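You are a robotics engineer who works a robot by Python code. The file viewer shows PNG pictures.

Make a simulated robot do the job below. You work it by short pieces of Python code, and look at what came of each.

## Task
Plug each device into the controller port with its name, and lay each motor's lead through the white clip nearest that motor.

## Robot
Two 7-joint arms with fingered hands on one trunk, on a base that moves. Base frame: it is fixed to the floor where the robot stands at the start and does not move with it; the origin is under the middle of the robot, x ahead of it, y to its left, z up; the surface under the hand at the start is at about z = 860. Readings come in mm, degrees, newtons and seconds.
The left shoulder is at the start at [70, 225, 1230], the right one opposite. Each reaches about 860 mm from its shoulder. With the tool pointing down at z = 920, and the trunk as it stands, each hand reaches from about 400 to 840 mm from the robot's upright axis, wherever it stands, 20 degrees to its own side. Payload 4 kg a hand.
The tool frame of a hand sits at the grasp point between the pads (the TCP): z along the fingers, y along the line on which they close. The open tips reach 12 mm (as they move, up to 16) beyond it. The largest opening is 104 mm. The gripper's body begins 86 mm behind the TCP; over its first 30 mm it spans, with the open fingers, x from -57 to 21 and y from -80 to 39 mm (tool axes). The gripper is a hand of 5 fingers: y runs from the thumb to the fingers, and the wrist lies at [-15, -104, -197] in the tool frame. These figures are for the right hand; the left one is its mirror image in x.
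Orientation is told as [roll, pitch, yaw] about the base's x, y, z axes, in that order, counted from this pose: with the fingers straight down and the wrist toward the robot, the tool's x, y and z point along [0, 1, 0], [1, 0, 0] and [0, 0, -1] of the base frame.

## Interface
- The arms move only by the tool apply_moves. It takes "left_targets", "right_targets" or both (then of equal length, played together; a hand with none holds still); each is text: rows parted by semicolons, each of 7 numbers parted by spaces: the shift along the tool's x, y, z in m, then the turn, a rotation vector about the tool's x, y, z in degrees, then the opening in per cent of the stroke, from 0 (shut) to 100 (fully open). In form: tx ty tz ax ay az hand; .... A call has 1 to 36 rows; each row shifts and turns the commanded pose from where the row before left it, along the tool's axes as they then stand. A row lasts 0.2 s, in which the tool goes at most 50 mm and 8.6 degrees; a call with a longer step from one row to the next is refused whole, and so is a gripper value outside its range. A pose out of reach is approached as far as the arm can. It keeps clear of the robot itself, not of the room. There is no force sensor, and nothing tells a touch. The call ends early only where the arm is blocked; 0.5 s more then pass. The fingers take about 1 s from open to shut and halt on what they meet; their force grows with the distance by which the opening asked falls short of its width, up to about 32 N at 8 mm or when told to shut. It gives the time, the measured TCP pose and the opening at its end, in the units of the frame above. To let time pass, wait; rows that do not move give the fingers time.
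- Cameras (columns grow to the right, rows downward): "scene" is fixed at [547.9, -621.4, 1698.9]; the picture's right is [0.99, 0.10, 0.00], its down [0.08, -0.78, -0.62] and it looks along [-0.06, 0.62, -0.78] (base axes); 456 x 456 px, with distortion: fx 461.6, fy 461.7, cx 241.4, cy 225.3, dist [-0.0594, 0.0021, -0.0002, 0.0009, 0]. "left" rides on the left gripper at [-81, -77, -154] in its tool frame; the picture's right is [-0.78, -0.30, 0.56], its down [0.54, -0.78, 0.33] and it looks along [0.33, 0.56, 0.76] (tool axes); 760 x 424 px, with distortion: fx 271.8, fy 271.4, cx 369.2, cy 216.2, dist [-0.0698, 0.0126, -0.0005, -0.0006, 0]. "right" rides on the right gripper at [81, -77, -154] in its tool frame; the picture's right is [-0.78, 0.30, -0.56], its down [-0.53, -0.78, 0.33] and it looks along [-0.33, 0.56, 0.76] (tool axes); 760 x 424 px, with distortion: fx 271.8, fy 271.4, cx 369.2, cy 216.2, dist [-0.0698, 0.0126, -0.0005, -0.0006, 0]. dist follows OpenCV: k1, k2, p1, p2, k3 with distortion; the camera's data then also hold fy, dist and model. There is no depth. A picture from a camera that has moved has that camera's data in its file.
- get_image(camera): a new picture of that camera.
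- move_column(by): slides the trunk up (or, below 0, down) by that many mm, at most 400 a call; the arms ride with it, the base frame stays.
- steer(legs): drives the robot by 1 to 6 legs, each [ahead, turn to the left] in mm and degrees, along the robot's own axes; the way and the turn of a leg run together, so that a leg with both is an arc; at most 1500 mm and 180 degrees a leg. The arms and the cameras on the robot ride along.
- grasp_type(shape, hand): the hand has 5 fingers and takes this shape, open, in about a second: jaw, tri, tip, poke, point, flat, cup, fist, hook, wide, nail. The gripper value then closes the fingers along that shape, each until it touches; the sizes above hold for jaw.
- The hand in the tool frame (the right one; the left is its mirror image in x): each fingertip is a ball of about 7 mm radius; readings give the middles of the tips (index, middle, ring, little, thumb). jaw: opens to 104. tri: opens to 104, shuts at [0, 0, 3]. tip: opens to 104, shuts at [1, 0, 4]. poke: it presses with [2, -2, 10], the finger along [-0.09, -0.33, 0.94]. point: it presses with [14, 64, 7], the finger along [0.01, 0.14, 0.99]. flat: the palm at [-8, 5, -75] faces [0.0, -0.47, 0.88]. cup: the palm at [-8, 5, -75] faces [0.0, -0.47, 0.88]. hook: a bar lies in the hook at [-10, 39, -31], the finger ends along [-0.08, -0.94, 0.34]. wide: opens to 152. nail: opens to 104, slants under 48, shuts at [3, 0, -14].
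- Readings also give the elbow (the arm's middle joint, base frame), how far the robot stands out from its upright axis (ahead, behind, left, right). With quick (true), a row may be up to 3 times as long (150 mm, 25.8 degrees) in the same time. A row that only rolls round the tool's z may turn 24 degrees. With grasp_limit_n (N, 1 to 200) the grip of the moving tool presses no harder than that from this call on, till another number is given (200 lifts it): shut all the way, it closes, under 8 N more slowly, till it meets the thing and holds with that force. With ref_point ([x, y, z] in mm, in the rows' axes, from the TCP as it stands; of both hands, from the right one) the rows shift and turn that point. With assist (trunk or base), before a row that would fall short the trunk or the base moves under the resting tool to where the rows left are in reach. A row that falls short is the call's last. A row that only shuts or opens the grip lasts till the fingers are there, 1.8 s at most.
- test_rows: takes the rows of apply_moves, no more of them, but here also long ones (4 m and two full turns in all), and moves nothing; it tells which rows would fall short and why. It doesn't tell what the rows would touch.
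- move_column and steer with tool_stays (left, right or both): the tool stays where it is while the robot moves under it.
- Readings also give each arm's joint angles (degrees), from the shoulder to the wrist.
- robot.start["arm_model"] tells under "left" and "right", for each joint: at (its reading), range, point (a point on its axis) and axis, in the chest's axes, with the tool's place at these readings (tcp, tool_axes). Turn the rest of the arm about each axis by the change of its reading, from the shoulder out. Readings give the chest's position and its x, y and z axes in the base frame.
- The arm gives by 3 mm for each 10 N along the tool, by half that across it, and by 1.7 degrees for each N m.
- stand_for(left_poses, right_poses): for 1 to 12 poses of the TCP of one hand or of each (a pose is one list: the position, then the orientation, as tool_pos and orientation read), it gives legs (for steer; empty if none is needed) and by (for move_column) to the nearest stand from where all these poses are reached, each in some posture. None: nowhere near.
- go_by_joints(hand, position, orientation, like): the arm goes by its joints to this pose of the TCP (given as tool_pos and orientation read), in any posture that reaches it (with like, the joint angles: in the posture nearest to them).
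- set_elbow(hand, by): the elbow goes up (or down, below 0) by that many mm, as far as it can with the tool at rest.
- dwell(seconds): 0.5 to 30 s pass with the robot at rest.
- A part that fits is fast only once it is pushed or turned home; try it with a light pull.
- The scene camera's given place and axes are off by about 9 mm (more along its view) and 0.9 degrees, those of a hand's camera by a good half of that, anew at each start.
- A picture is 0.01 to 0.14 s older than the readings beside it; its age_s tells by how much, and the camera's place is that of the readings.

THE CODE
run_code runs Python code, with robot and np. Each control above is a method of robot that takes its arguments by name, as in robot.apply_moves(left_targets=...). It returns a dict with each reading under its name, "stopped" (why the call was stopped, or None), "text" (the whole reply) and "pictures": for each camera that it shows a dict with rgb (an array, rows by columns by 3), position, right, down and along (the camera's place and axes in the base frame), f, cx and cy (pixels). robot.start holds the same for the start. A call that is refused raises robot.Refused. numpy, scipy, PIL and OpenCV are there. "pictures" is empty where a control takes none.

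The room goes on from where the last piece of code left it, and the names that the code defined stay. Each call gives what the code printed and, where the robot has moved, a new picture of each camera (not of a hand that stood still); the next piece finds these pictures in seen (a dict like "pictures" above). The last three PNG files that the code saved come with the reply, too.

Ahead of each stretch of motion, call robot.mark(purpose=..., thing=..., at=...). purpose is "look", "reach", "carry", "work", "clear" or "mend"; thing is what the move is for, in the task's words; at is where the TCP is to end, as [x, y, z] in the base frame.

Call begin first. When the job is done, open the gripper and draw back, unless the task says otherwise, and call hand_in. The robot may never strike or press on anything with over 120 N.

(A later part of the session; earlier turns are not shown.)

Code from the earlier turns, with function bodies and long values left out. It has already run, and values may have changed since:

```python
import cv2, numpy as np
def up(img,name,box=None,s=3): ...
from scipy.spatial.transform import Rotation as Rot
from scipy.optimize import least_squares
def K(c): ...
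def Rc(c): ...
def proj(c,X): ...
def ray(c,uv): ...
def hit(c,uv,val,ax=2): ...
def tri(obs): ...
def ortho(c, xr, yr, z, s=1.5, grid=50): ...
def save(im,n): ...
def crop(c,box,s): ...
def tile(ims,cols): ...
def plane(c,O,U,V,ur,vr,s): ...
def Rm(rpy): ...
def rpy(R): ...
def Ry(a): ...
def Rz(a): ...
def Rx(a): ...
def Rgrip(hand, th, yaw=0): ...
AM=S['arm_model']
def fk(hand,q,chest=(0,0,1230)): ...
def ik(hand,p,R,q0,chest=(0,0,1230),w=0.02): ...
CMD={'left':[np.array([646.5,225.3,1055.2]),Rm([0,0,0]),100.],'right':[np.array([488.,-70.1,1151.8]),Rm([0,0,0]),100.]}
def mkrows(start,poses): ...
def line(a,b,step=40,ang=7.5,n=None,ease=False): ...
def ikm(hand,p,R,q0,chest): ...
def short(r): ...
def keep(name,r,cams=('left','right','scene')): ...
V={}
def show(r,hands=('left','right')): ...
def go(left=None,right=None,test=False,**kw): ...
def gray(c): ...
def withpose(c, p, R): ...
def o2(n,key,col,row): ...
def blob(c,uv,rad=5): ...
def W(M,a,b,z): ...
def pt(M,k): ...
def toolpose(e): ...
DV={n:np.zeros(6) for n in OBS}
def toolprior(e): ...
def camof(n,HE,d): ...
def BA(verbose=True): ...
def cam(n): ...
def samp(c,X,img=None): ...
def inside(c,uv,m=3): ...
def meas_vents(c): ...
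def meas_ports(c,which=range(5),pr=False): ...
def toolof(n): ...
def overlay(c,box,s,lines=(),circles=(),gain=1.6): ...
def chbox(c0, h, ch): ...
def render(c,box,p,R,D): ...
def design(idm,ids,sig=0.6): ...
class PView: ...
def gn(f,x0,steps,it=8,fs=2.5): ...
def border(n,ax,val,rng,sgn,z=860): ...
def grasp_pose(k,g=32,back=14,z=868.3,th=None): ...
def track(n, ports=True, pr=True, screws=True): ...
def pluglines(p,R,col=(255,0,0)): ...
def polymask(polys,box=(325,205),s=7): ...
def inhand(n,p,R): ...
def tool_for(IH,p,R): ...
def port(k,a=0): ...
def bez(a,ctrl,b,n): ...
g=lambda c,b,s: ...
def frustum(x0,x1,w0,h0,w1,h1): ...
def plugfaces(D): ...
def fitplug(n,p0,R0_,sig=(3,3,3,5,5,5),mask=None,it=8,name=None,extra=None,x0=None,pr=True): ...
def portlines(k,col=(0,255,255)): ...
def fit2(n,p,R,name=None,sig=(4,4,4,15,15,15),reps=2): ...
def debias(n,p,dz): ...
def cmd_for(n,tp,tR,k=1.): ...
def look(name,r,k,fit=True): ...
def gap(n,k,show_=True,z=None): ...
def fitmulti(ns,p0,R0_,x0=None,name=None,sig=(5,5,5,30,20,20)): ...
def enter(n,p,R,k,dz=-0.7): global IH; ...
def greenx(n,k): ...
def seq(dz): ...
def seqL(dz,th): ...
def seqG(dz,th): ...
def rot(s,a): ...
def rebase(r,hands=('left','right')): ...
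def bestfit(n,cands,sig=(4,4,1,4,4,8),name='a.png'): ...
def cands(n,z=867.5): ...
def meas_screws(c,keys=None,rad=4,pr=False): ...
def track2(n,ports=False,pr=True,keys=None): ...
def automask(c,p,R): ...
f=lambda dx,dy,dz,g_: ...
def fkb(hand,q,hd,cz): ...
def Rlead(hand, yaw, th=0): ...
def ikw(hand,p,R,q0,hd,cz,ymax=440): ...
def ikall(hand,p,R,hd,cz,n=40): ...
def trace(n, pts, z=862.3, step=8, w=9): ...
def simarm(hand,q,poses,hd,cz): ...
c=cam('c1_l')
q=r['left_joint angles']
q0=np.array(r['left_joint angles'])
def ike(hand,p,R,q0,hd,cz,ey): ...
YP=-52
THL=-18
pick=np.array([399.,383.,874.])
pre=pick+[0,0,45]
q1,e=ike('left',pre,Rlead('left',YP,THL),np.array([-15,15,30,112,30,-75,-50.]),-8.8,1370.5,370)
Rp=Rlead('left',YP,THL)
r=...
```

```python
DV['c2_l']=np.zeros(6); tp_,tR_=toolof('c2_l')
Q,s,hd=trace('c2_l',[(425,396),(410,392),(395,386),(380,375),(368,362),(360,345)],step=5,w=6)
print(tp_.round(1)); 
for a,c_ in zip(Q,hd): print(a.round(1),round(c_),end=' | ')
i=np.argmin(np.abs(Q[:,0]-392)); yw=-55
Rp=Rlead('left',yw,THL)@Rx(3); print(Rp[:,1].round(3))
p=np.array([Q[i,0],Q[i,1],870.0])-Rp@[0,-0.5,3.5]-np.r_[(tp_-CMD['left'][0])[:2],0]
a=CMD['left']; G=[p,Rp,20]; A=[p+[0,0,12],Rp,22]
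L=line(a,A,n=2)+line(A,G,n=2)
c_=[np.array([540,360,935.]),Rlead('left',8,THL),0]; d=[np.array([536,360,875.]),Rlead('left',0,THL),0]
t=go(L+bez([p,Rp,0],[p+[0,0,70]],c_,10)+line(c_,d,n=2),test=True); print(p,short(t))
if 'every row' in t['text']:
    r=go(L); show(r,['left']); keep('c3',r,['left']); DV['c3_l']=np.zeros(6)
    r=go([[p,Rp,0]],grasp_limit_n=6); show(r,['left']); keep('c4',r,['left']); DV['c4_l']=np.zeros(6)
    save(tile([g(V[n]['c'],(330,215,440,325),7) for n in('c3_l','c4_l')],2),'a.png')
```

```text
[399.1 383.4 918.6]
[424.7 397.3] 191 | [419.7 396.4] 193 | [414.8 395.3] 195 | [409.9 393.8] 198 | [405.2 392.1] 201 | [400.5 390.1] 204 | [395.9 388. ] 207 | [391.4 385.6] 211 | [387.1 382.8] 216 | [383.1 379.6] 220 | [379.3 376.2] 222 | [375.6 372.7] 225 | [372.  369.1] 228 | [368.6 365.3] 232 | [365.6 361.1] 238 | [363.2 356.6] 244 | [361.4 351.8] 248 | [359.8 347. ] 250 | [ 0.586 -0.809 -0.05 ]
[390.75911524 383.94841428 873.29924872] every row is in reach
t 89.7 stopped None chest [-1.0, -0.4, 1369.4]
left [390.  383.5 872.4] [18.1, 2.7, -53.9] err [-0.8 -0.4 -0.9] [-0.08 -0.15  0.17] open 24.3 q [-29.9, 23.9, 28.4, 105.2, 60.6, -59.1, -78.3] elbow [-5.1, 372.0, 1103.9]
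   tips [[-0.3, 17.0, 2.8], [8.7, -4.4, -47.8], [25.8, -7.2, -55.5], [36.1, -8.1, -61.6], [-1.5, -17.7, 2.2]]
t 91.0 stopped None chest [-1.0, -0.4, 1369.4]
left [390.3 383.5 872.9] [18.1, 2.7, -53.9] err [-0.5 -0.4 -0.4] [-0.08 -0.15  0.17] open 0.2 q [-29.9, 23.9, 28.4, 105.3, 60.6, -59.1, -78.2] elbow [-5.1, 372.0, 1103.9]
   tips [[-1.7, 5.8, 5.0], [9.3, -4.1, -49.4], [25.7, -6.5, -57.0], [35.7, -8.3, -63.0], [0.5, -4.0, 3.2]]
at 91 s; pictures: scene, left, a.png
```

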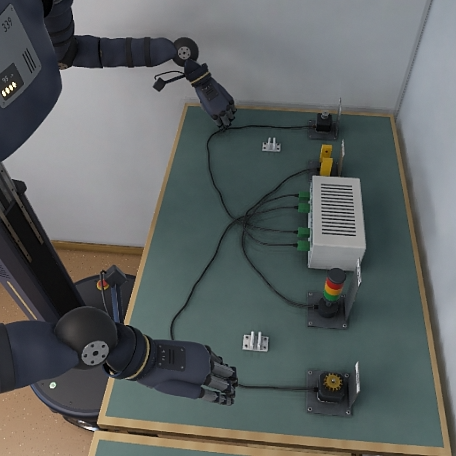

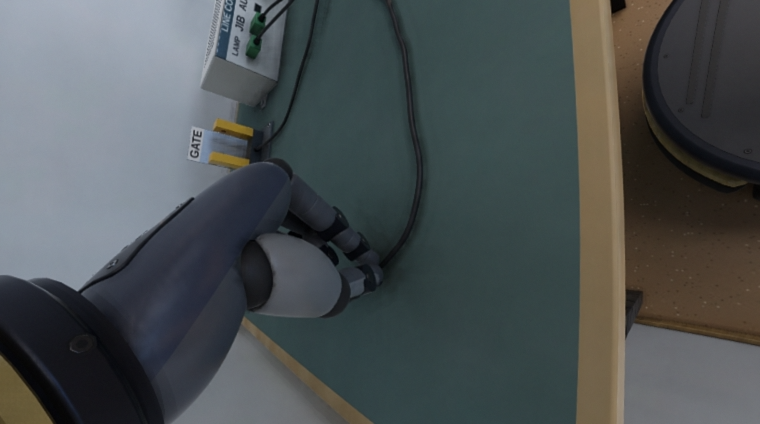

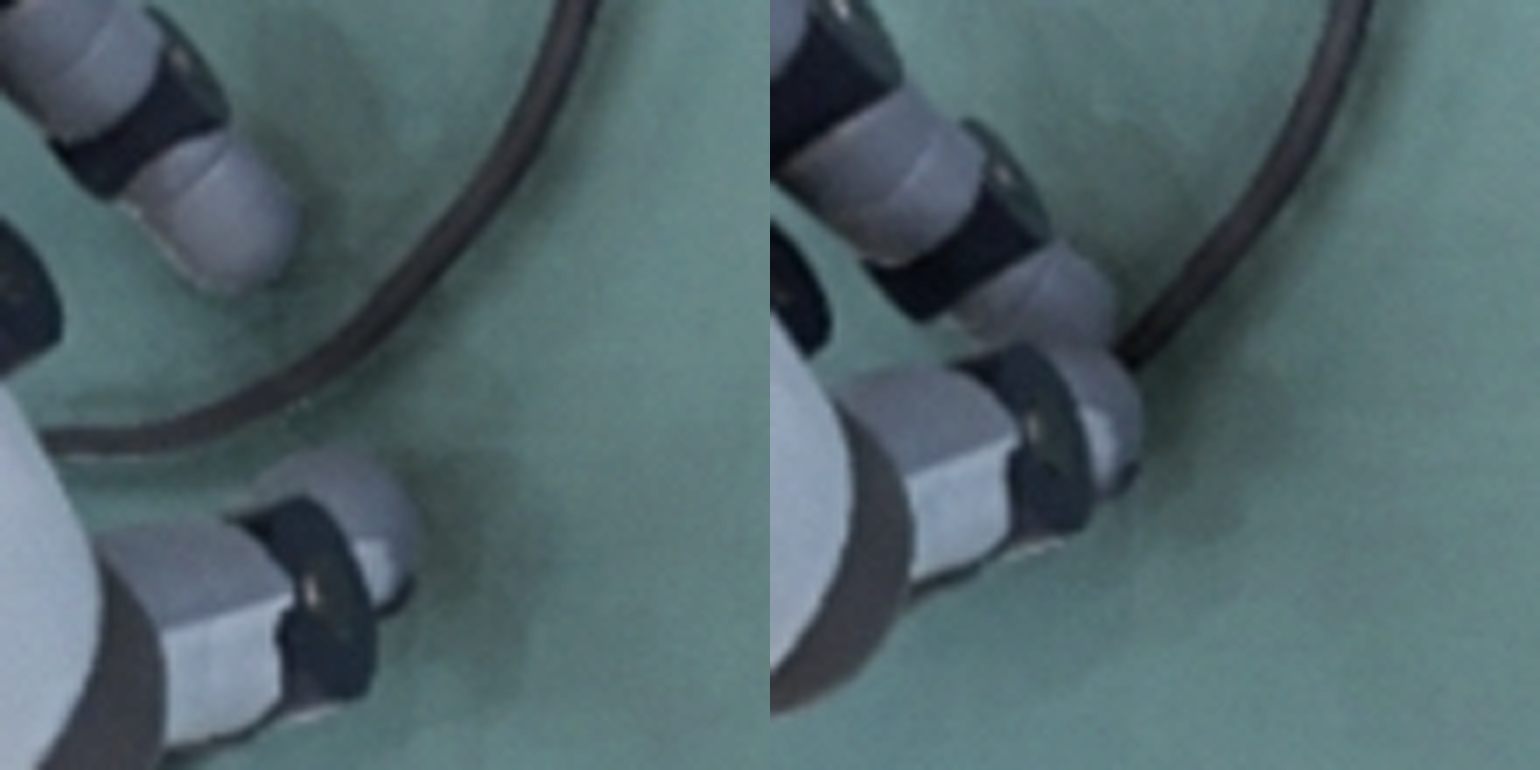

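```python
robot.mark(purpose='carry',thing="left motor's lead",at=[536.,360.,875.])
c0=CMD['left']; r=go([[c0[0]+[0,0,dz],c0[1],0] for dz in(5,13,22)]); show(r,['left']); keep('c5',r,['left']); DV['c5_l']=np.zeros(6)
save(tile([g(V[n]['c'],(330,195,450,325),6) for n in('c4_l','c5_l')],2),'a.png')
```

```text
t 92.1 stopped None chest [-1.0, -0.2, 1369.4]
left [391.6 384.  895.8] [17.9, 2.9, -53.9] err [0.8 0.1 0.5] [-0.03  0.13  0.18] open 0.2 q [-30.7, 25.0, 29.7, 108.8, 60.5, -61.3, -75.0] elbow [-5.9, 379.8, 1107.9]
   tips [[-2.6, 4.7, 4.5], [8.8, -3.0, -57.7], [25.5, -6.5, -64.1], [37.5, -6.7, -69.7], [0.5, -4.0, 3.2]]
at 92 s; pictures: scene, left, a.png
```

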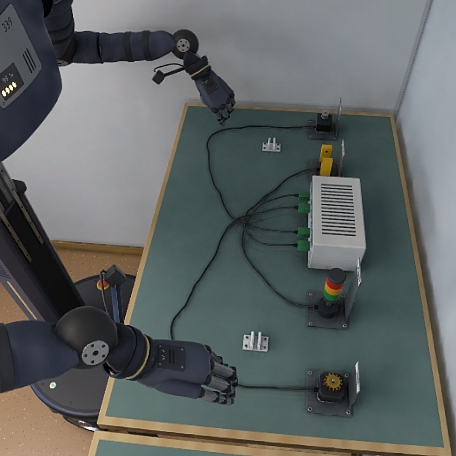

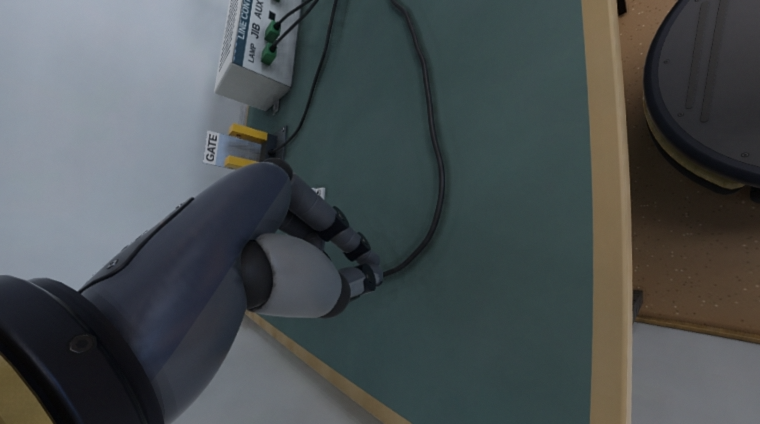

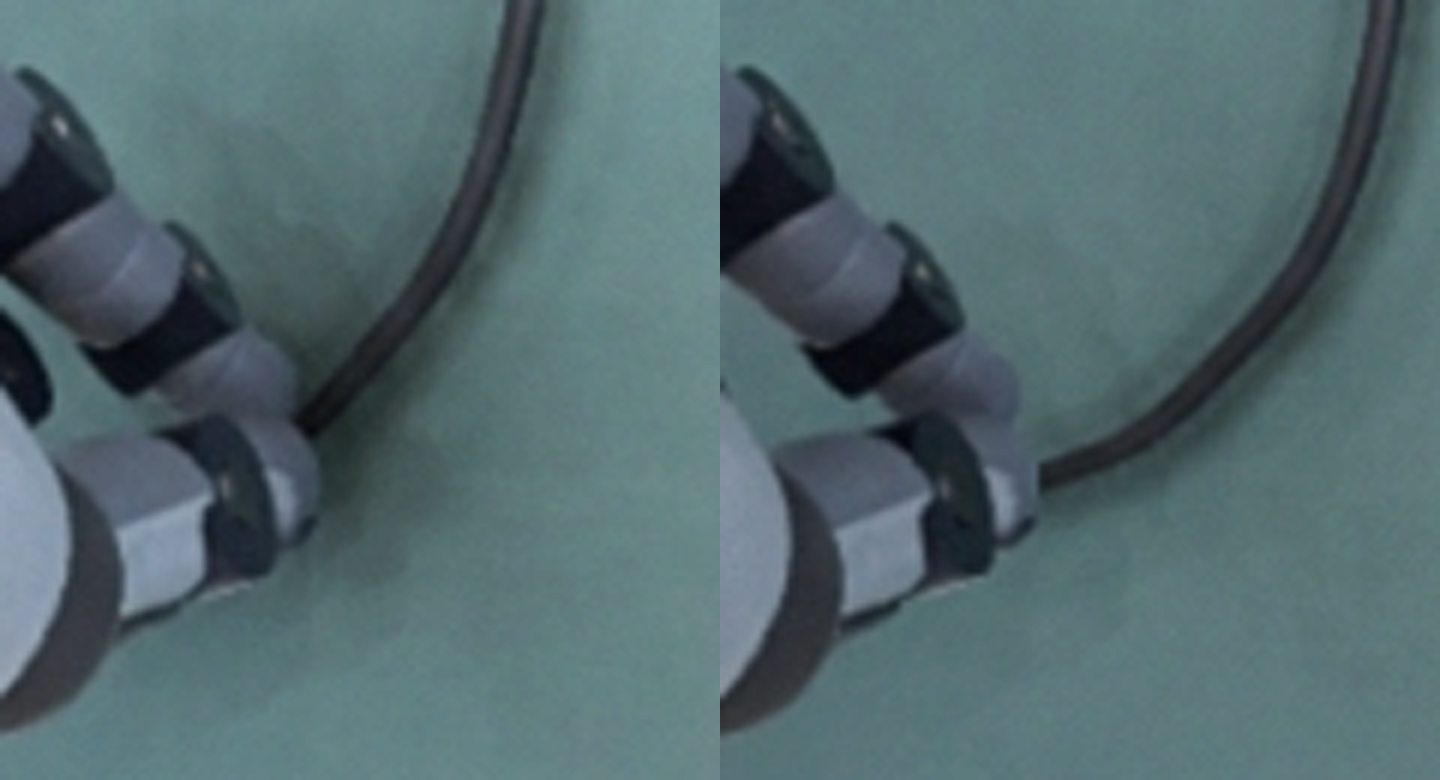

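```python
robot.mark(purpose='mend',thing="left motor's lead",at=[391.,384.,871.])
c0=CMD['left']; p=np.array([c0[0][0],c0[0][1],868.8])
r=go([[p+[0,0,14],c0[1],14],[p+[0,0,5],c0[1],14],[p,c0[1],12]],grasp_limit_n=20); show(r,['left']); keep('c6',r,['left']); DV['c6_l']=np.zeros(6)
r=go([[p,c0[1],1]]); show(r,['left']); keep('c7',r,['left']); DV['c7_l']=np.zeros(6)
save(tile([g(V[n]['c'],(330,215,440,325),7) for n in('c6_l','c7_l')],2),'a.png')
for n in('c3_l','c4_l','c5_l','c6_l','c7_l'): print(n,toolof(n)[0].round(1),V[n]['c']['position'],fkb('left',V[n]['r']['left_joint angles'],-8.8,V[n]['r']['chest position'][2])[0].round(1))
```

```text
t 93.2 stopped None chest [-0.7, -1.5, 1371.1]
left [393.8 382.8 872. ] [18.2, 2.5, -53.9] err [ 3.  -1.1  3.2] [-0.18 -0.35  0.16] open 13.7 q [-29.6, 24.2, 27.7, 104.8, 60.7, -58.3, -78.2] elbow [-4.1, 373.1, 1102.5]
   tips [[-1.3, 10.4, 2.9], [9.2, -3.3, -49.3], [25.6, -7.4, -54.9], [36.1, -8.0, -61.6], [0.2, -14.3, 3.1]]
t 94.5 stopped None chest [-0.6, -1.8, 1371.0]
left [393.6 381.3 874.1] [18.3, 2.5, -54.0] err [ 2.8 -2.6  5.3] [-0.12 -0.43  0.06] open 0.3 q [-29.6, 24.2, 27.7, 105.0, 60.7, -58.3, -78.0] elbow [-4.1, 373.1, 1102.5]
   tips [[-1.4, 6.0, 4.4], [8.7, -4.4, -47.4], [25.6, -7.4, -54.9], [36.1, -8.0, -61.6], [0.3, -5.0, 3.7]]
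c3_l [390.3 384.2 873.2] [247.1 369.4 998.7] [389.6 384.8 872. ]
c4_l [390.5 384.2 873.5] [247.3 369.3 999. ] [389.9 384.4 872.6]
c5_l [390.7 383.7 895.2] [ 247.3  367.3 1020. ] [390.9 383.9 894.1]
c6_l [392.  382.9 871.1] [248.1 366.4 996.7] [393.1 382.8 872.4]
c7_l [392.3 381.9 872.1] [248.8 365.1 997.4] [393.7 382.  873.4]
at 95 s; pictures: scene, left, a.png
```

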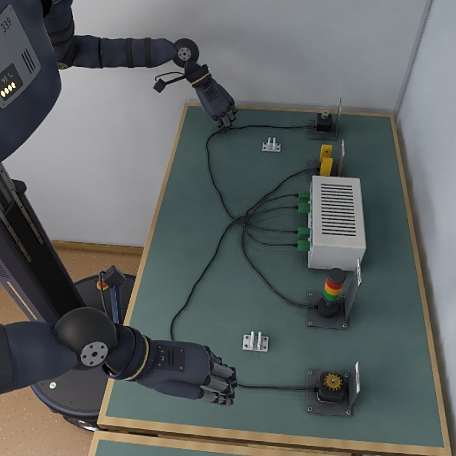

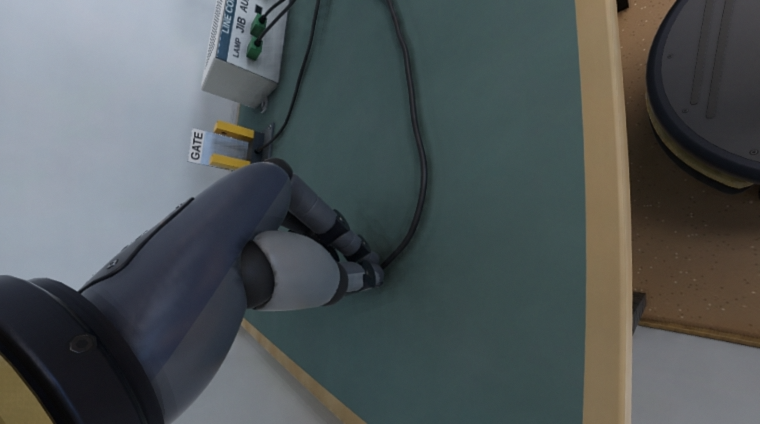

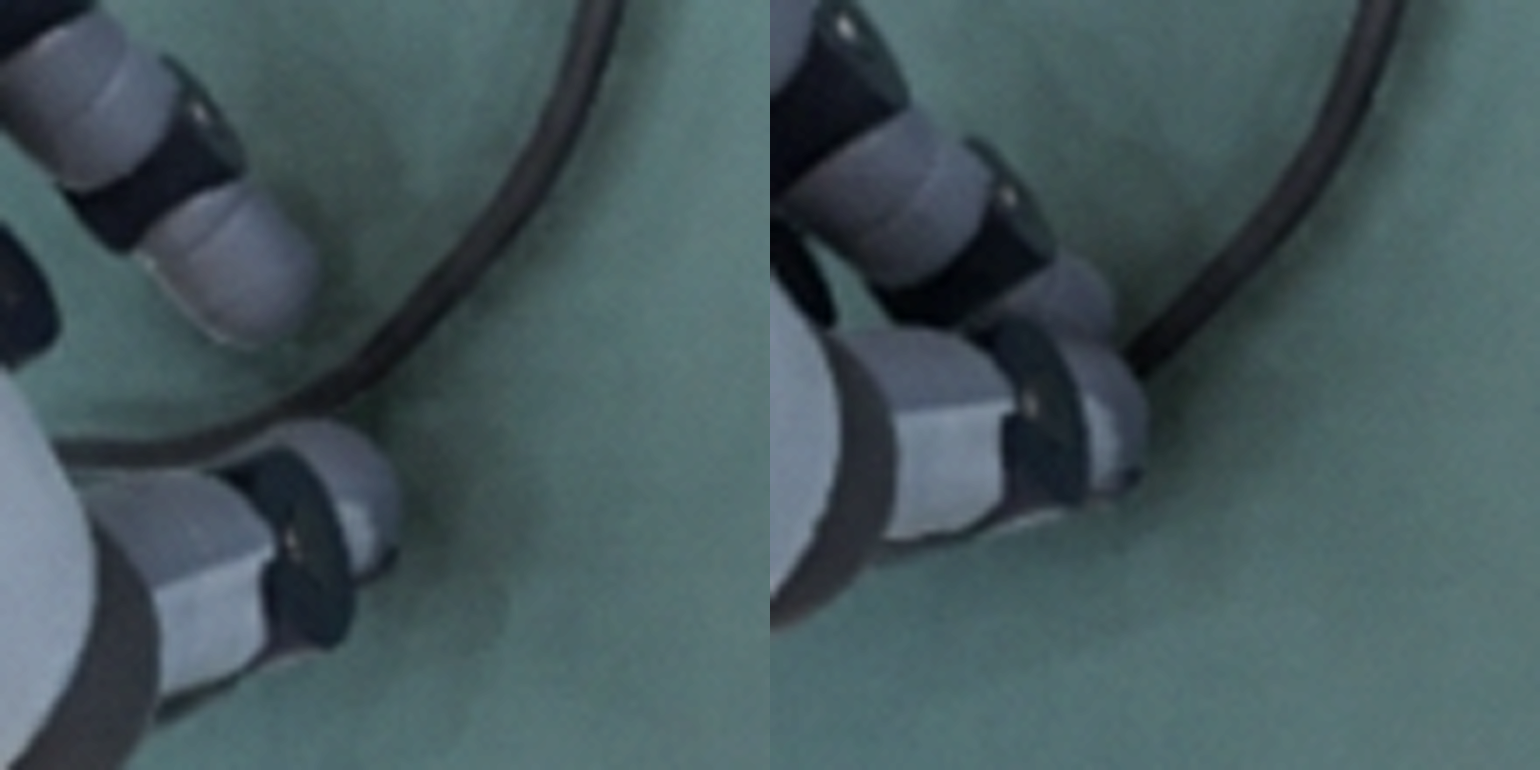

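```python
c0=CMD['left']; r=go([[c0[0]+[0,0,dz],c0[1],1] for dz in(3,6,10,16,22)]); show(r,['left']); keep('c8',r,['left']); DV['c8_l']=np.zeros(6)
save(tile([g(V[n]['c'],(330,195,450,325),6) for n in('c7_l','c8_l')],2),'a.png')
```

```text
t 96.1 stopped None chest [1.3, -0.1, 1371.0]
left [389.3 383.1 890.6] [17.9, 2.7, -53.9] err [-1.5 -0.8 -0.2] [-0.2   0.01  0.18] open 0.3 q [-30.7, 24.5, 29.7, 108.5, 60.4, -61.1, -75.7] elbow [-9.9, 374.4, 1107.2]
   tips [[-1.0, 4.5, 3.9], [9.1, -4.0, -52.0], [24.9, -6.4, -59.5], [36.9, -7.0, -65.9], [2.1, -4.9, 3.1]]
at 96 s; pictures: scene, left, a.png
```

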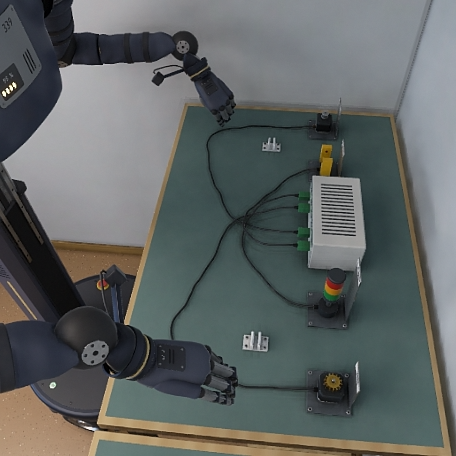

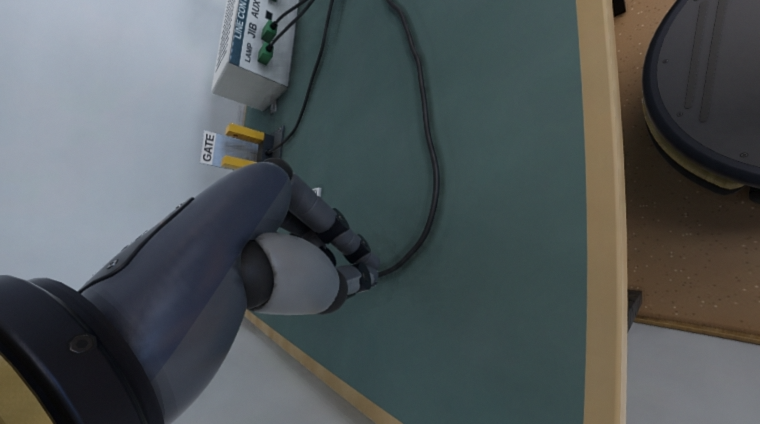

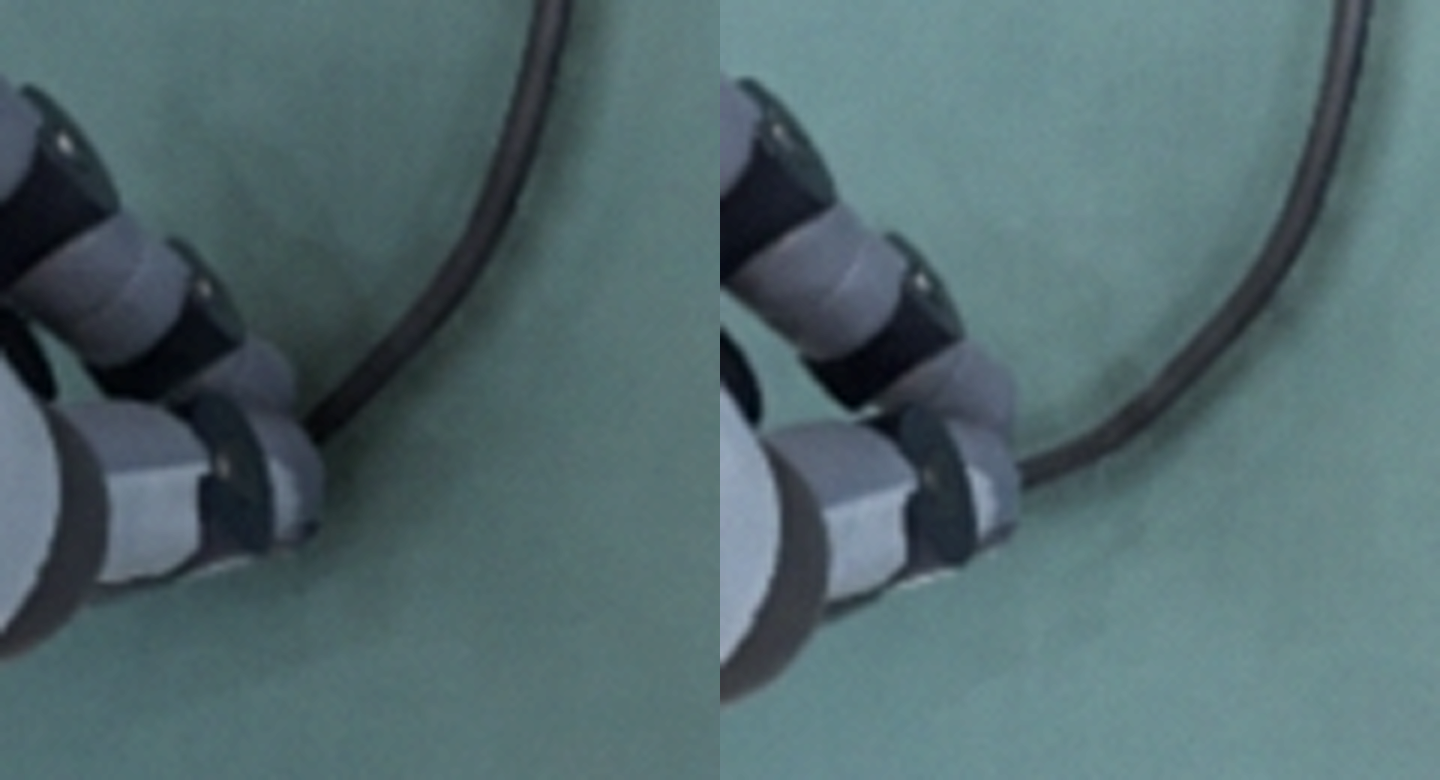

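```python
c0=CMD['left']; p=np.array([c0[0][0]-0.3,c0[0][1]+0.3,872.3])
r=go([[p+[0,0,9],c0[1],12],[p+[0,0,3],c0[1],12],[p,c0[1],10]],grasp_limit_n=1.5); show(r,['left']); keep('c9',r,['left']); DV['c9_l']=np.zeros(6)
r=go([[p,c0[1],0]]); show(r,['left']); keep('c10',r,['left']); DV['c10_l']=np.zeros(6)
save(tile([g(V[n]['c'],(330,215,440,325),7) for n in('c9_l','c10_l')],2),'a.png')
```

```text
t 99.3 stopped None chest [0.9, -0.0, 1371.1]
left [390.9 384.8 872.2] [18.1, 2.7, -54.0] err [ 0.4  0.6 -0.1] [-0.08 -0.15  0.07] open 9.2 q [-29.9, 24.0, 28.4, 105.3, 60.5, -59.0, -78.1] elbow [-6.2, 372.8, 1104.4]
   tips [[-1.3, 10.6, 3.6], [8.5, -3.9, -47.6], [24.1, -7.3, -55.7], [36.6, -9.5, -61.4], [0.1, -13.6, 2.7]]
t 100.4 stopped None chest [1.3, -0.5, 1371.0]
left [391.5 382.8 872.4] [18.0, 2.6, -54.0] err [ 1.  -1.4  0.1] [-0.22 -0.13  0.07] open 0.0 q [-29.8, 23.9, 28.3, 105.4, 60.6, -59.0, -78.1] elbow [-6.2, 372.8, 1104.4]
   tips [[-1.3, 6.2, 4.9], [9.7, -3.9, -48.6], [25.4, -7.6, -57.1], [36.1, -8.3, -63.0], [0.0, -6.1, 3.1]]
at 100 s; pictures: scene, left, a.png
```

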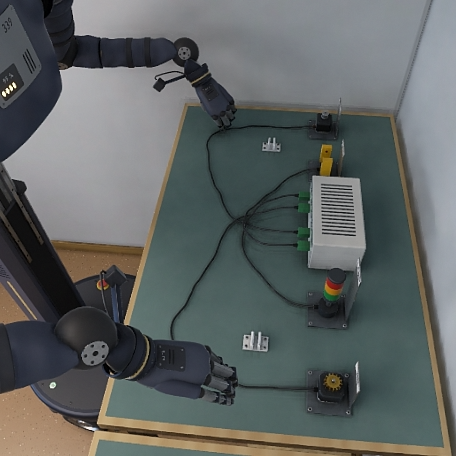

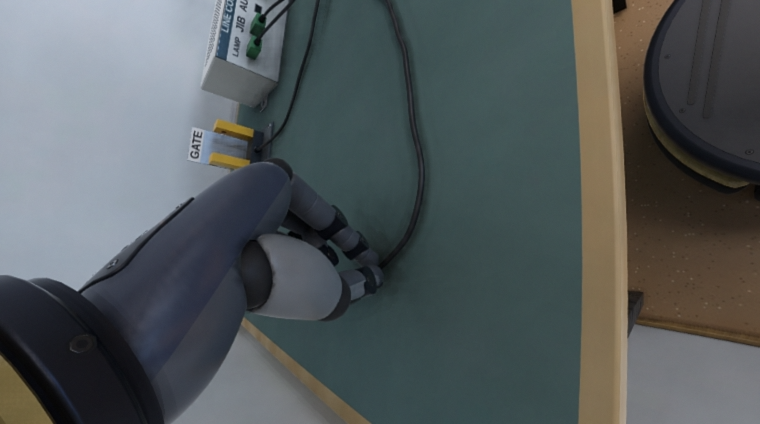

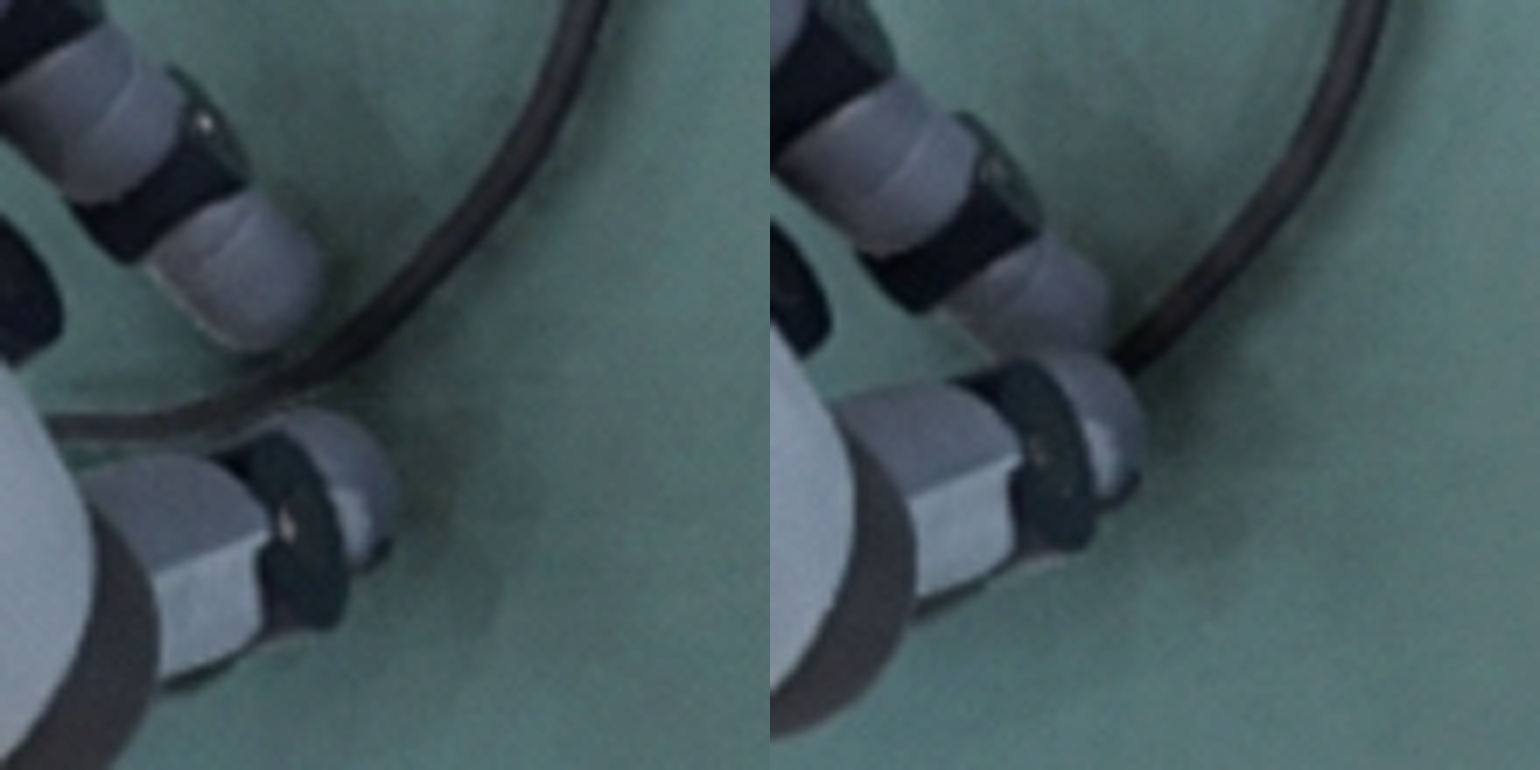

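```python
c0=CMD['left']; r=go([[c0[0]+[0,0,dz],c0[1],0] for dz in(2,6,12)]); show(r,['left']); keep('c11',r,['left']); DV['c11_l']=np.zeros(6)
save(tile([g(V[n]['c'],(330,195,450,325),6) for n in('c10_l','c11_l')],2),'a.png')
```

```text
t 101.4 stopped None chest [1.5, -0.1, 1371.0]
left [392.  384.8 883.6] [17.8, 2.8, -53.9] err [ 1.5  0.6 -0.7] [-0.17  0.15  0.18] open 0.0 q [-30.2, 24.6, 28.9, 106.9, 60.6, -60.0, -76.6] elbow [-5.7, 378.0, 1106.8]
   tips [[-2.1, 4.6, 3.8], [7.7, -3.8, -50.2], [25.1, -6.5, -58.4], [37.4, -8.4, -64.3], [0.0, -7.1, 2.9]]
at 101 s; pictures: scene, left, a.png
```

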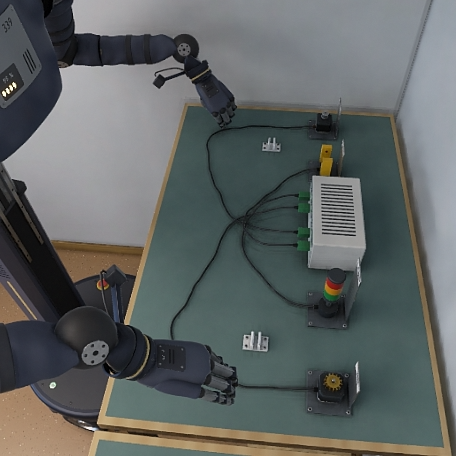

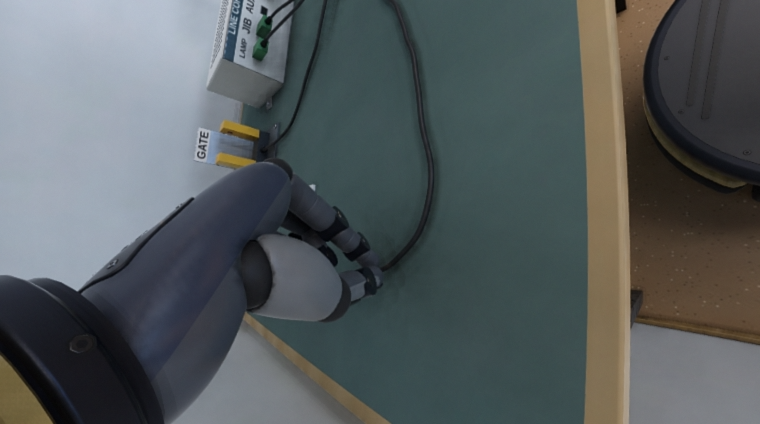

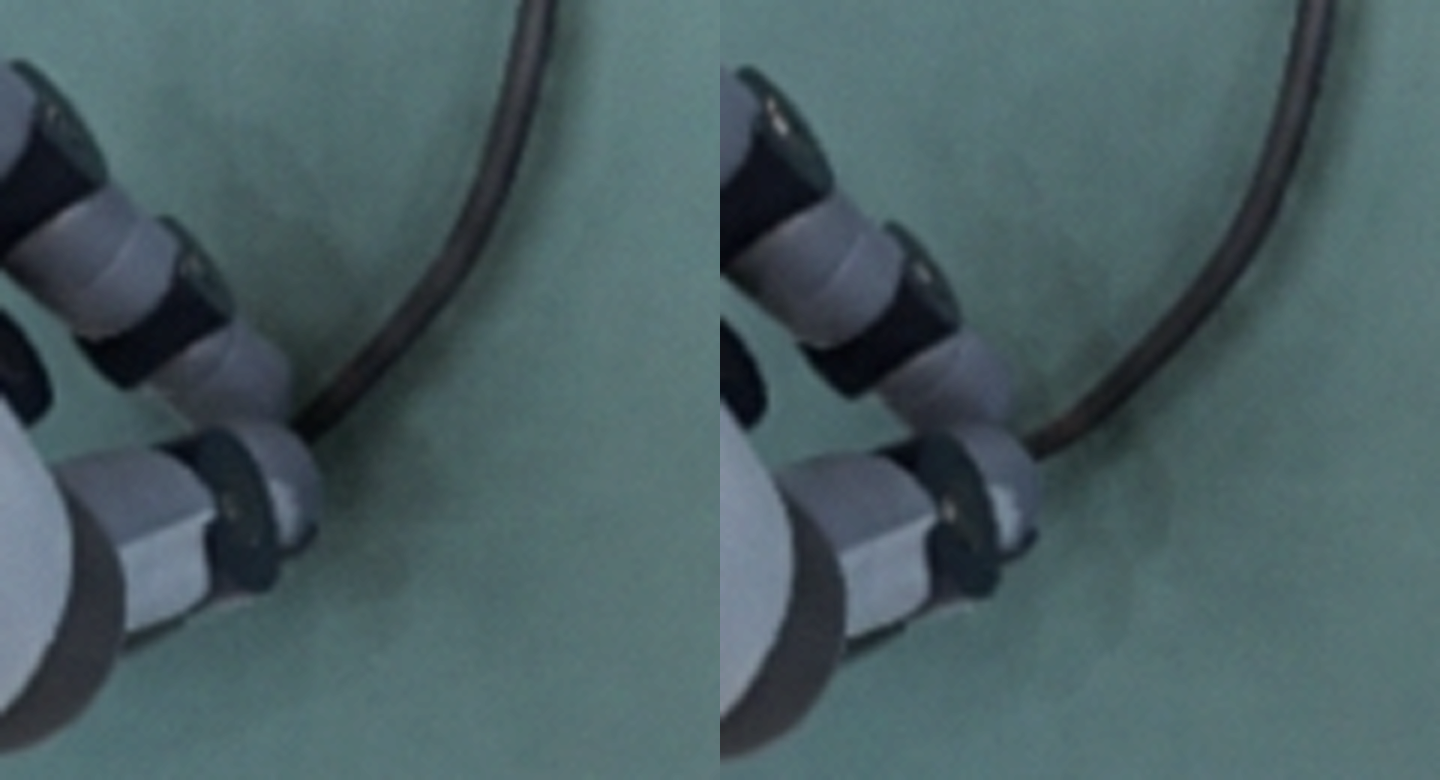

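```python
Q,s,hd=trace('c11_l',[(380,376),(372,368),(364,356),(359,340),(357,320)],step=4,w=6)
for a,c_ in zip(Q,hd): print(a.round(1),round(c_),end=' | ')
i=np.argmin(np.abs(hd[:10]-233)); PK=Q[i]; yw=hd[i]-270; print('\npick',PK,yw)
r=robot.grasp_type(shape='nail',hand='left'); CMD['left'][2]=100; show(r,['left'])
Rp=Rlead('left',yw,0); A=[np.array([PK[0],PK[1],886.]),Rp,16]
L=line(CMD['left'],A,n=5); print(short(go(L,test=True)),[tuple(x[2].round().tolist())+tuple(x[3].round().tolist()) for x in simarm('left',r['left_joint angles'],L,-8.8,1371)][-1])
r=go(L,grasp_limit_n=5); show(r,['left']); print(r['stands out']); keep('n1',r,['left']); DV['n1_l']=np.zeros(6)
save(g(V['n1_l']['c'],(300,195,450,345),6),'a.png')
```

```text
[379.6 376.4] 221 | [376.5 373.8] 222 | [373.5 371.1] 225 | [370.7 368.2] 227 | [368.  365.1] 231 | [365.5 361.9] 235 | [363.3 358.3] 240 | [361.4 354.6] 245 | [359.7 350.9] 250 | [358.5 346.9] 255 | [357.6 342.9] 259 | [357.1 338.8] 262 | [356.6 334.8] 264 | [356.  330.8] 267 | [356.2 326.7] 270 | [356.3 322.7] 272 | 
pick [368.02160857 365.06208122] -39.06297516062065
t 102.3 stopped None chest [1.4, -0.1, 1371.0]
left [391.6 384.5 883.5] [17.8, 2.8, -53.9] err [ 1.1  0.3 -0.8] [-0.17  0.15  0.18] open 92.5 q [-30.3, 24.5, 28.9, 106.9, 60.6, -60.0, -76.7] elbow [-5.7, 378.0, 1106.8]
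   tips [[0.1, 57.6, 2.6], [8.6, -4.2, -47.4], [25.4, -6.9, -55.9], [35.6, -8.2, -62.7], [-1.0, -54.6, 2.9]]
every row is in reach (-4.0, 366.0, 1099.0, 296.0, 442.0, 1083.0)
t 104.4 stopped None chest [1.4, -0.3, 1370.6]
left [370.6 365.5 885.8] [0.1, 0.0, -39.0] err [ 2.6  0.4 -0.2] [ 0.08 -0.06  0.06] open 28.6 q [-28.4, 22.3, 32.1, 106.3, 62.8, -68.7, -57.4] elbow [-2.0, 362.6, 1095.0]
   tips [[-1.0, 18.9, -14.1], [7.6, -3.7, -47.4], [24.7, -7.2, -55.1], [35.7, -8.3, -61.4], [-2.9, -19.0, -14.5]]
[572.0, 270.0, 543.0, 605.0]
at 105 s; pictures: scene, left, a.png
```

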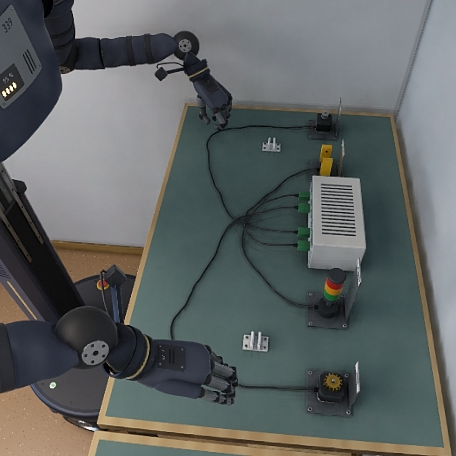

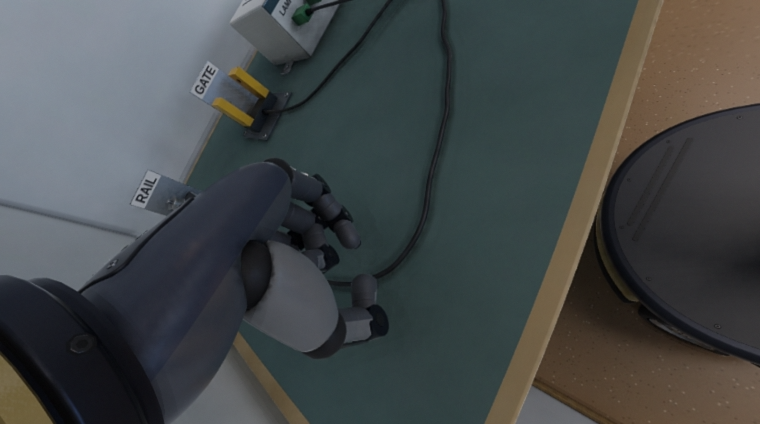

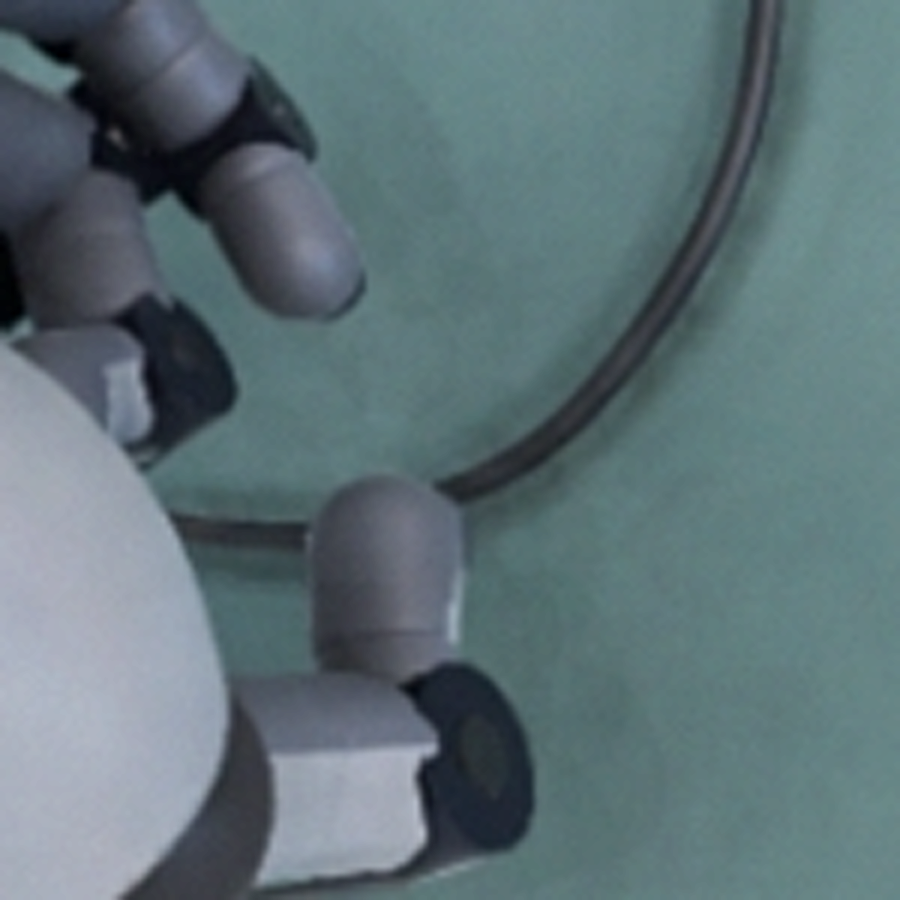

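```python
c0=CMD['left']; p=np.array([c0[0][0]-1,c0[0][1]+1,853.5])
r=go([[p+[0,0,dz],c0[1],13] for dz in(20,9,3,0)]); show(r,['left']); keep('n2',r,['left']); DV['n2_l']=np.zeros(6)
print(toolof('n2_l')[0], V['n2_l']['c']['position'])
save(g(V['n2_l']['c'],(300,195,450,345),6),'a.png')
```

```text
t 106.0 stopped None chest [1.1, -0.2, 1370.7]
left [368.3 364.8 853.5] [0.1, 0.0, -39.1] err [ 1.3 -1.3  0. ] [ 0.08 -0.06 -0.04] open 13.2 q [-27.3, 21.2, 30.0, 100.9, 62.7, -65.2, -61.8] elbow [-0.4, 358.7, 1091.0]
   tips [[-2.2, 12.9, -13.3], [9.1, -4.4, -46.8], [24.7, -7.2, -55.1], [37.2, -7.9, -61.4], [-2.6, -15.1, -15.0]]
[367.52139061 365.55969691 853.51386872] [ 256.   351.5 1007.4]
at 106 s; pictures: scene, left, a.png
```

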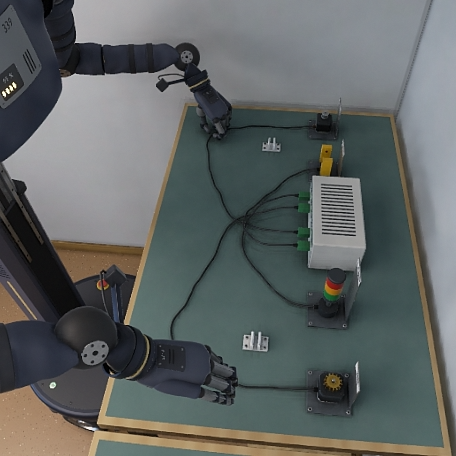

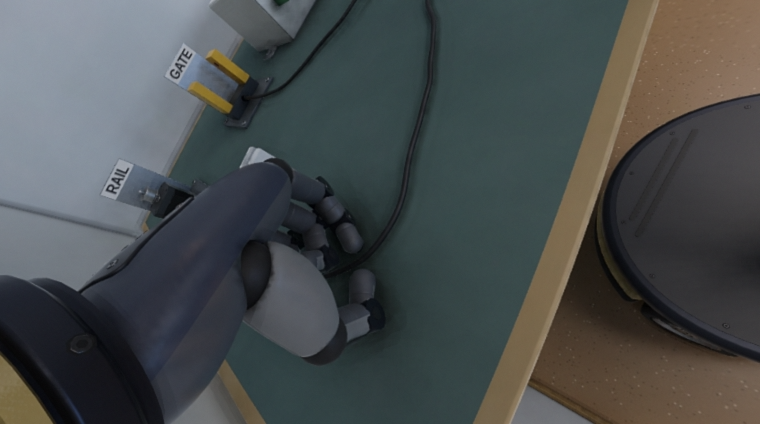

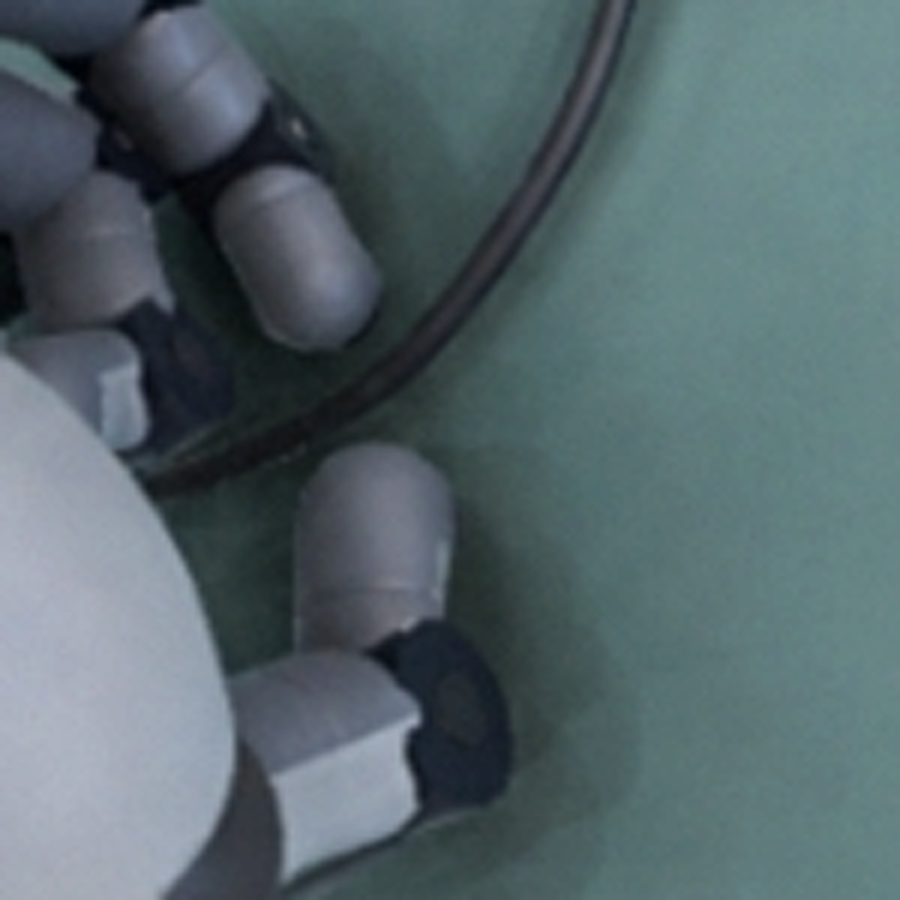

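```python
c0=CMD['left']; p=c0[0]+[0,0,-2.2]
r=go([[p,c0[1],13],[p,c0[1],0]],grasp_limit_n=5); show(r,['left']); keep('n3',r,['left']); DV['n3_l']=np.zeros(6)
r=go([[p+[0,0,dz],c0[1],0] for dz in(8,16,24)]); show(r,['left']); keep('n4',r,['left']); DV['n4_l']=np.zeros(6)
save(tile([g(V[n]['c'],(310,195,440,335),6) for n in('n3_l','n4_l')],2),'a.png')
```

```text
t 106.8 stopped None chest [0.7, -1.1, 1370.5]
left [370.4 365.  853.9] [0.2, -0.2, -39.1] err [ 3.4 -1.1  2.6] [ 0.03 -0.28 -0.04] open 6.0 q [-27.1, 21.2, 29.9, 100.8, 62.8, -65.0, -61.9] elbow [1.2, 357.4, 1090.6]
   tips [[-4.3, 9.0, -12.0], [9.1, -4.4, -46.8], [24.7, -7.2, -55.1], [37.2, -7.9, -61.4], [-3.3, -9.6, -14.9]]
t 108.0 stopped None chest [-0.7, -0.6, 1369.3]
left [366.  366.7 873.8] [0.1, 0.1, -39.1] err [-1.   0.6 -1.5] [ 0.14  0.01 -0.04] open 0.0 q [-28.7, 22.0, 31.3, 104.8, 63.0, -67.1, -58.9] elbow [-4.0, 364.4, 1097.2]
   tips [[-4.3, 5.9, -11.8], [8.5, -4.4, -50.3], [24.7, -7.1, -58.6], [36.2, -8.3, -64.3], [-1.9, -7.1, -14.2]]
at 108 s; pictures: scene, left, a.png
```

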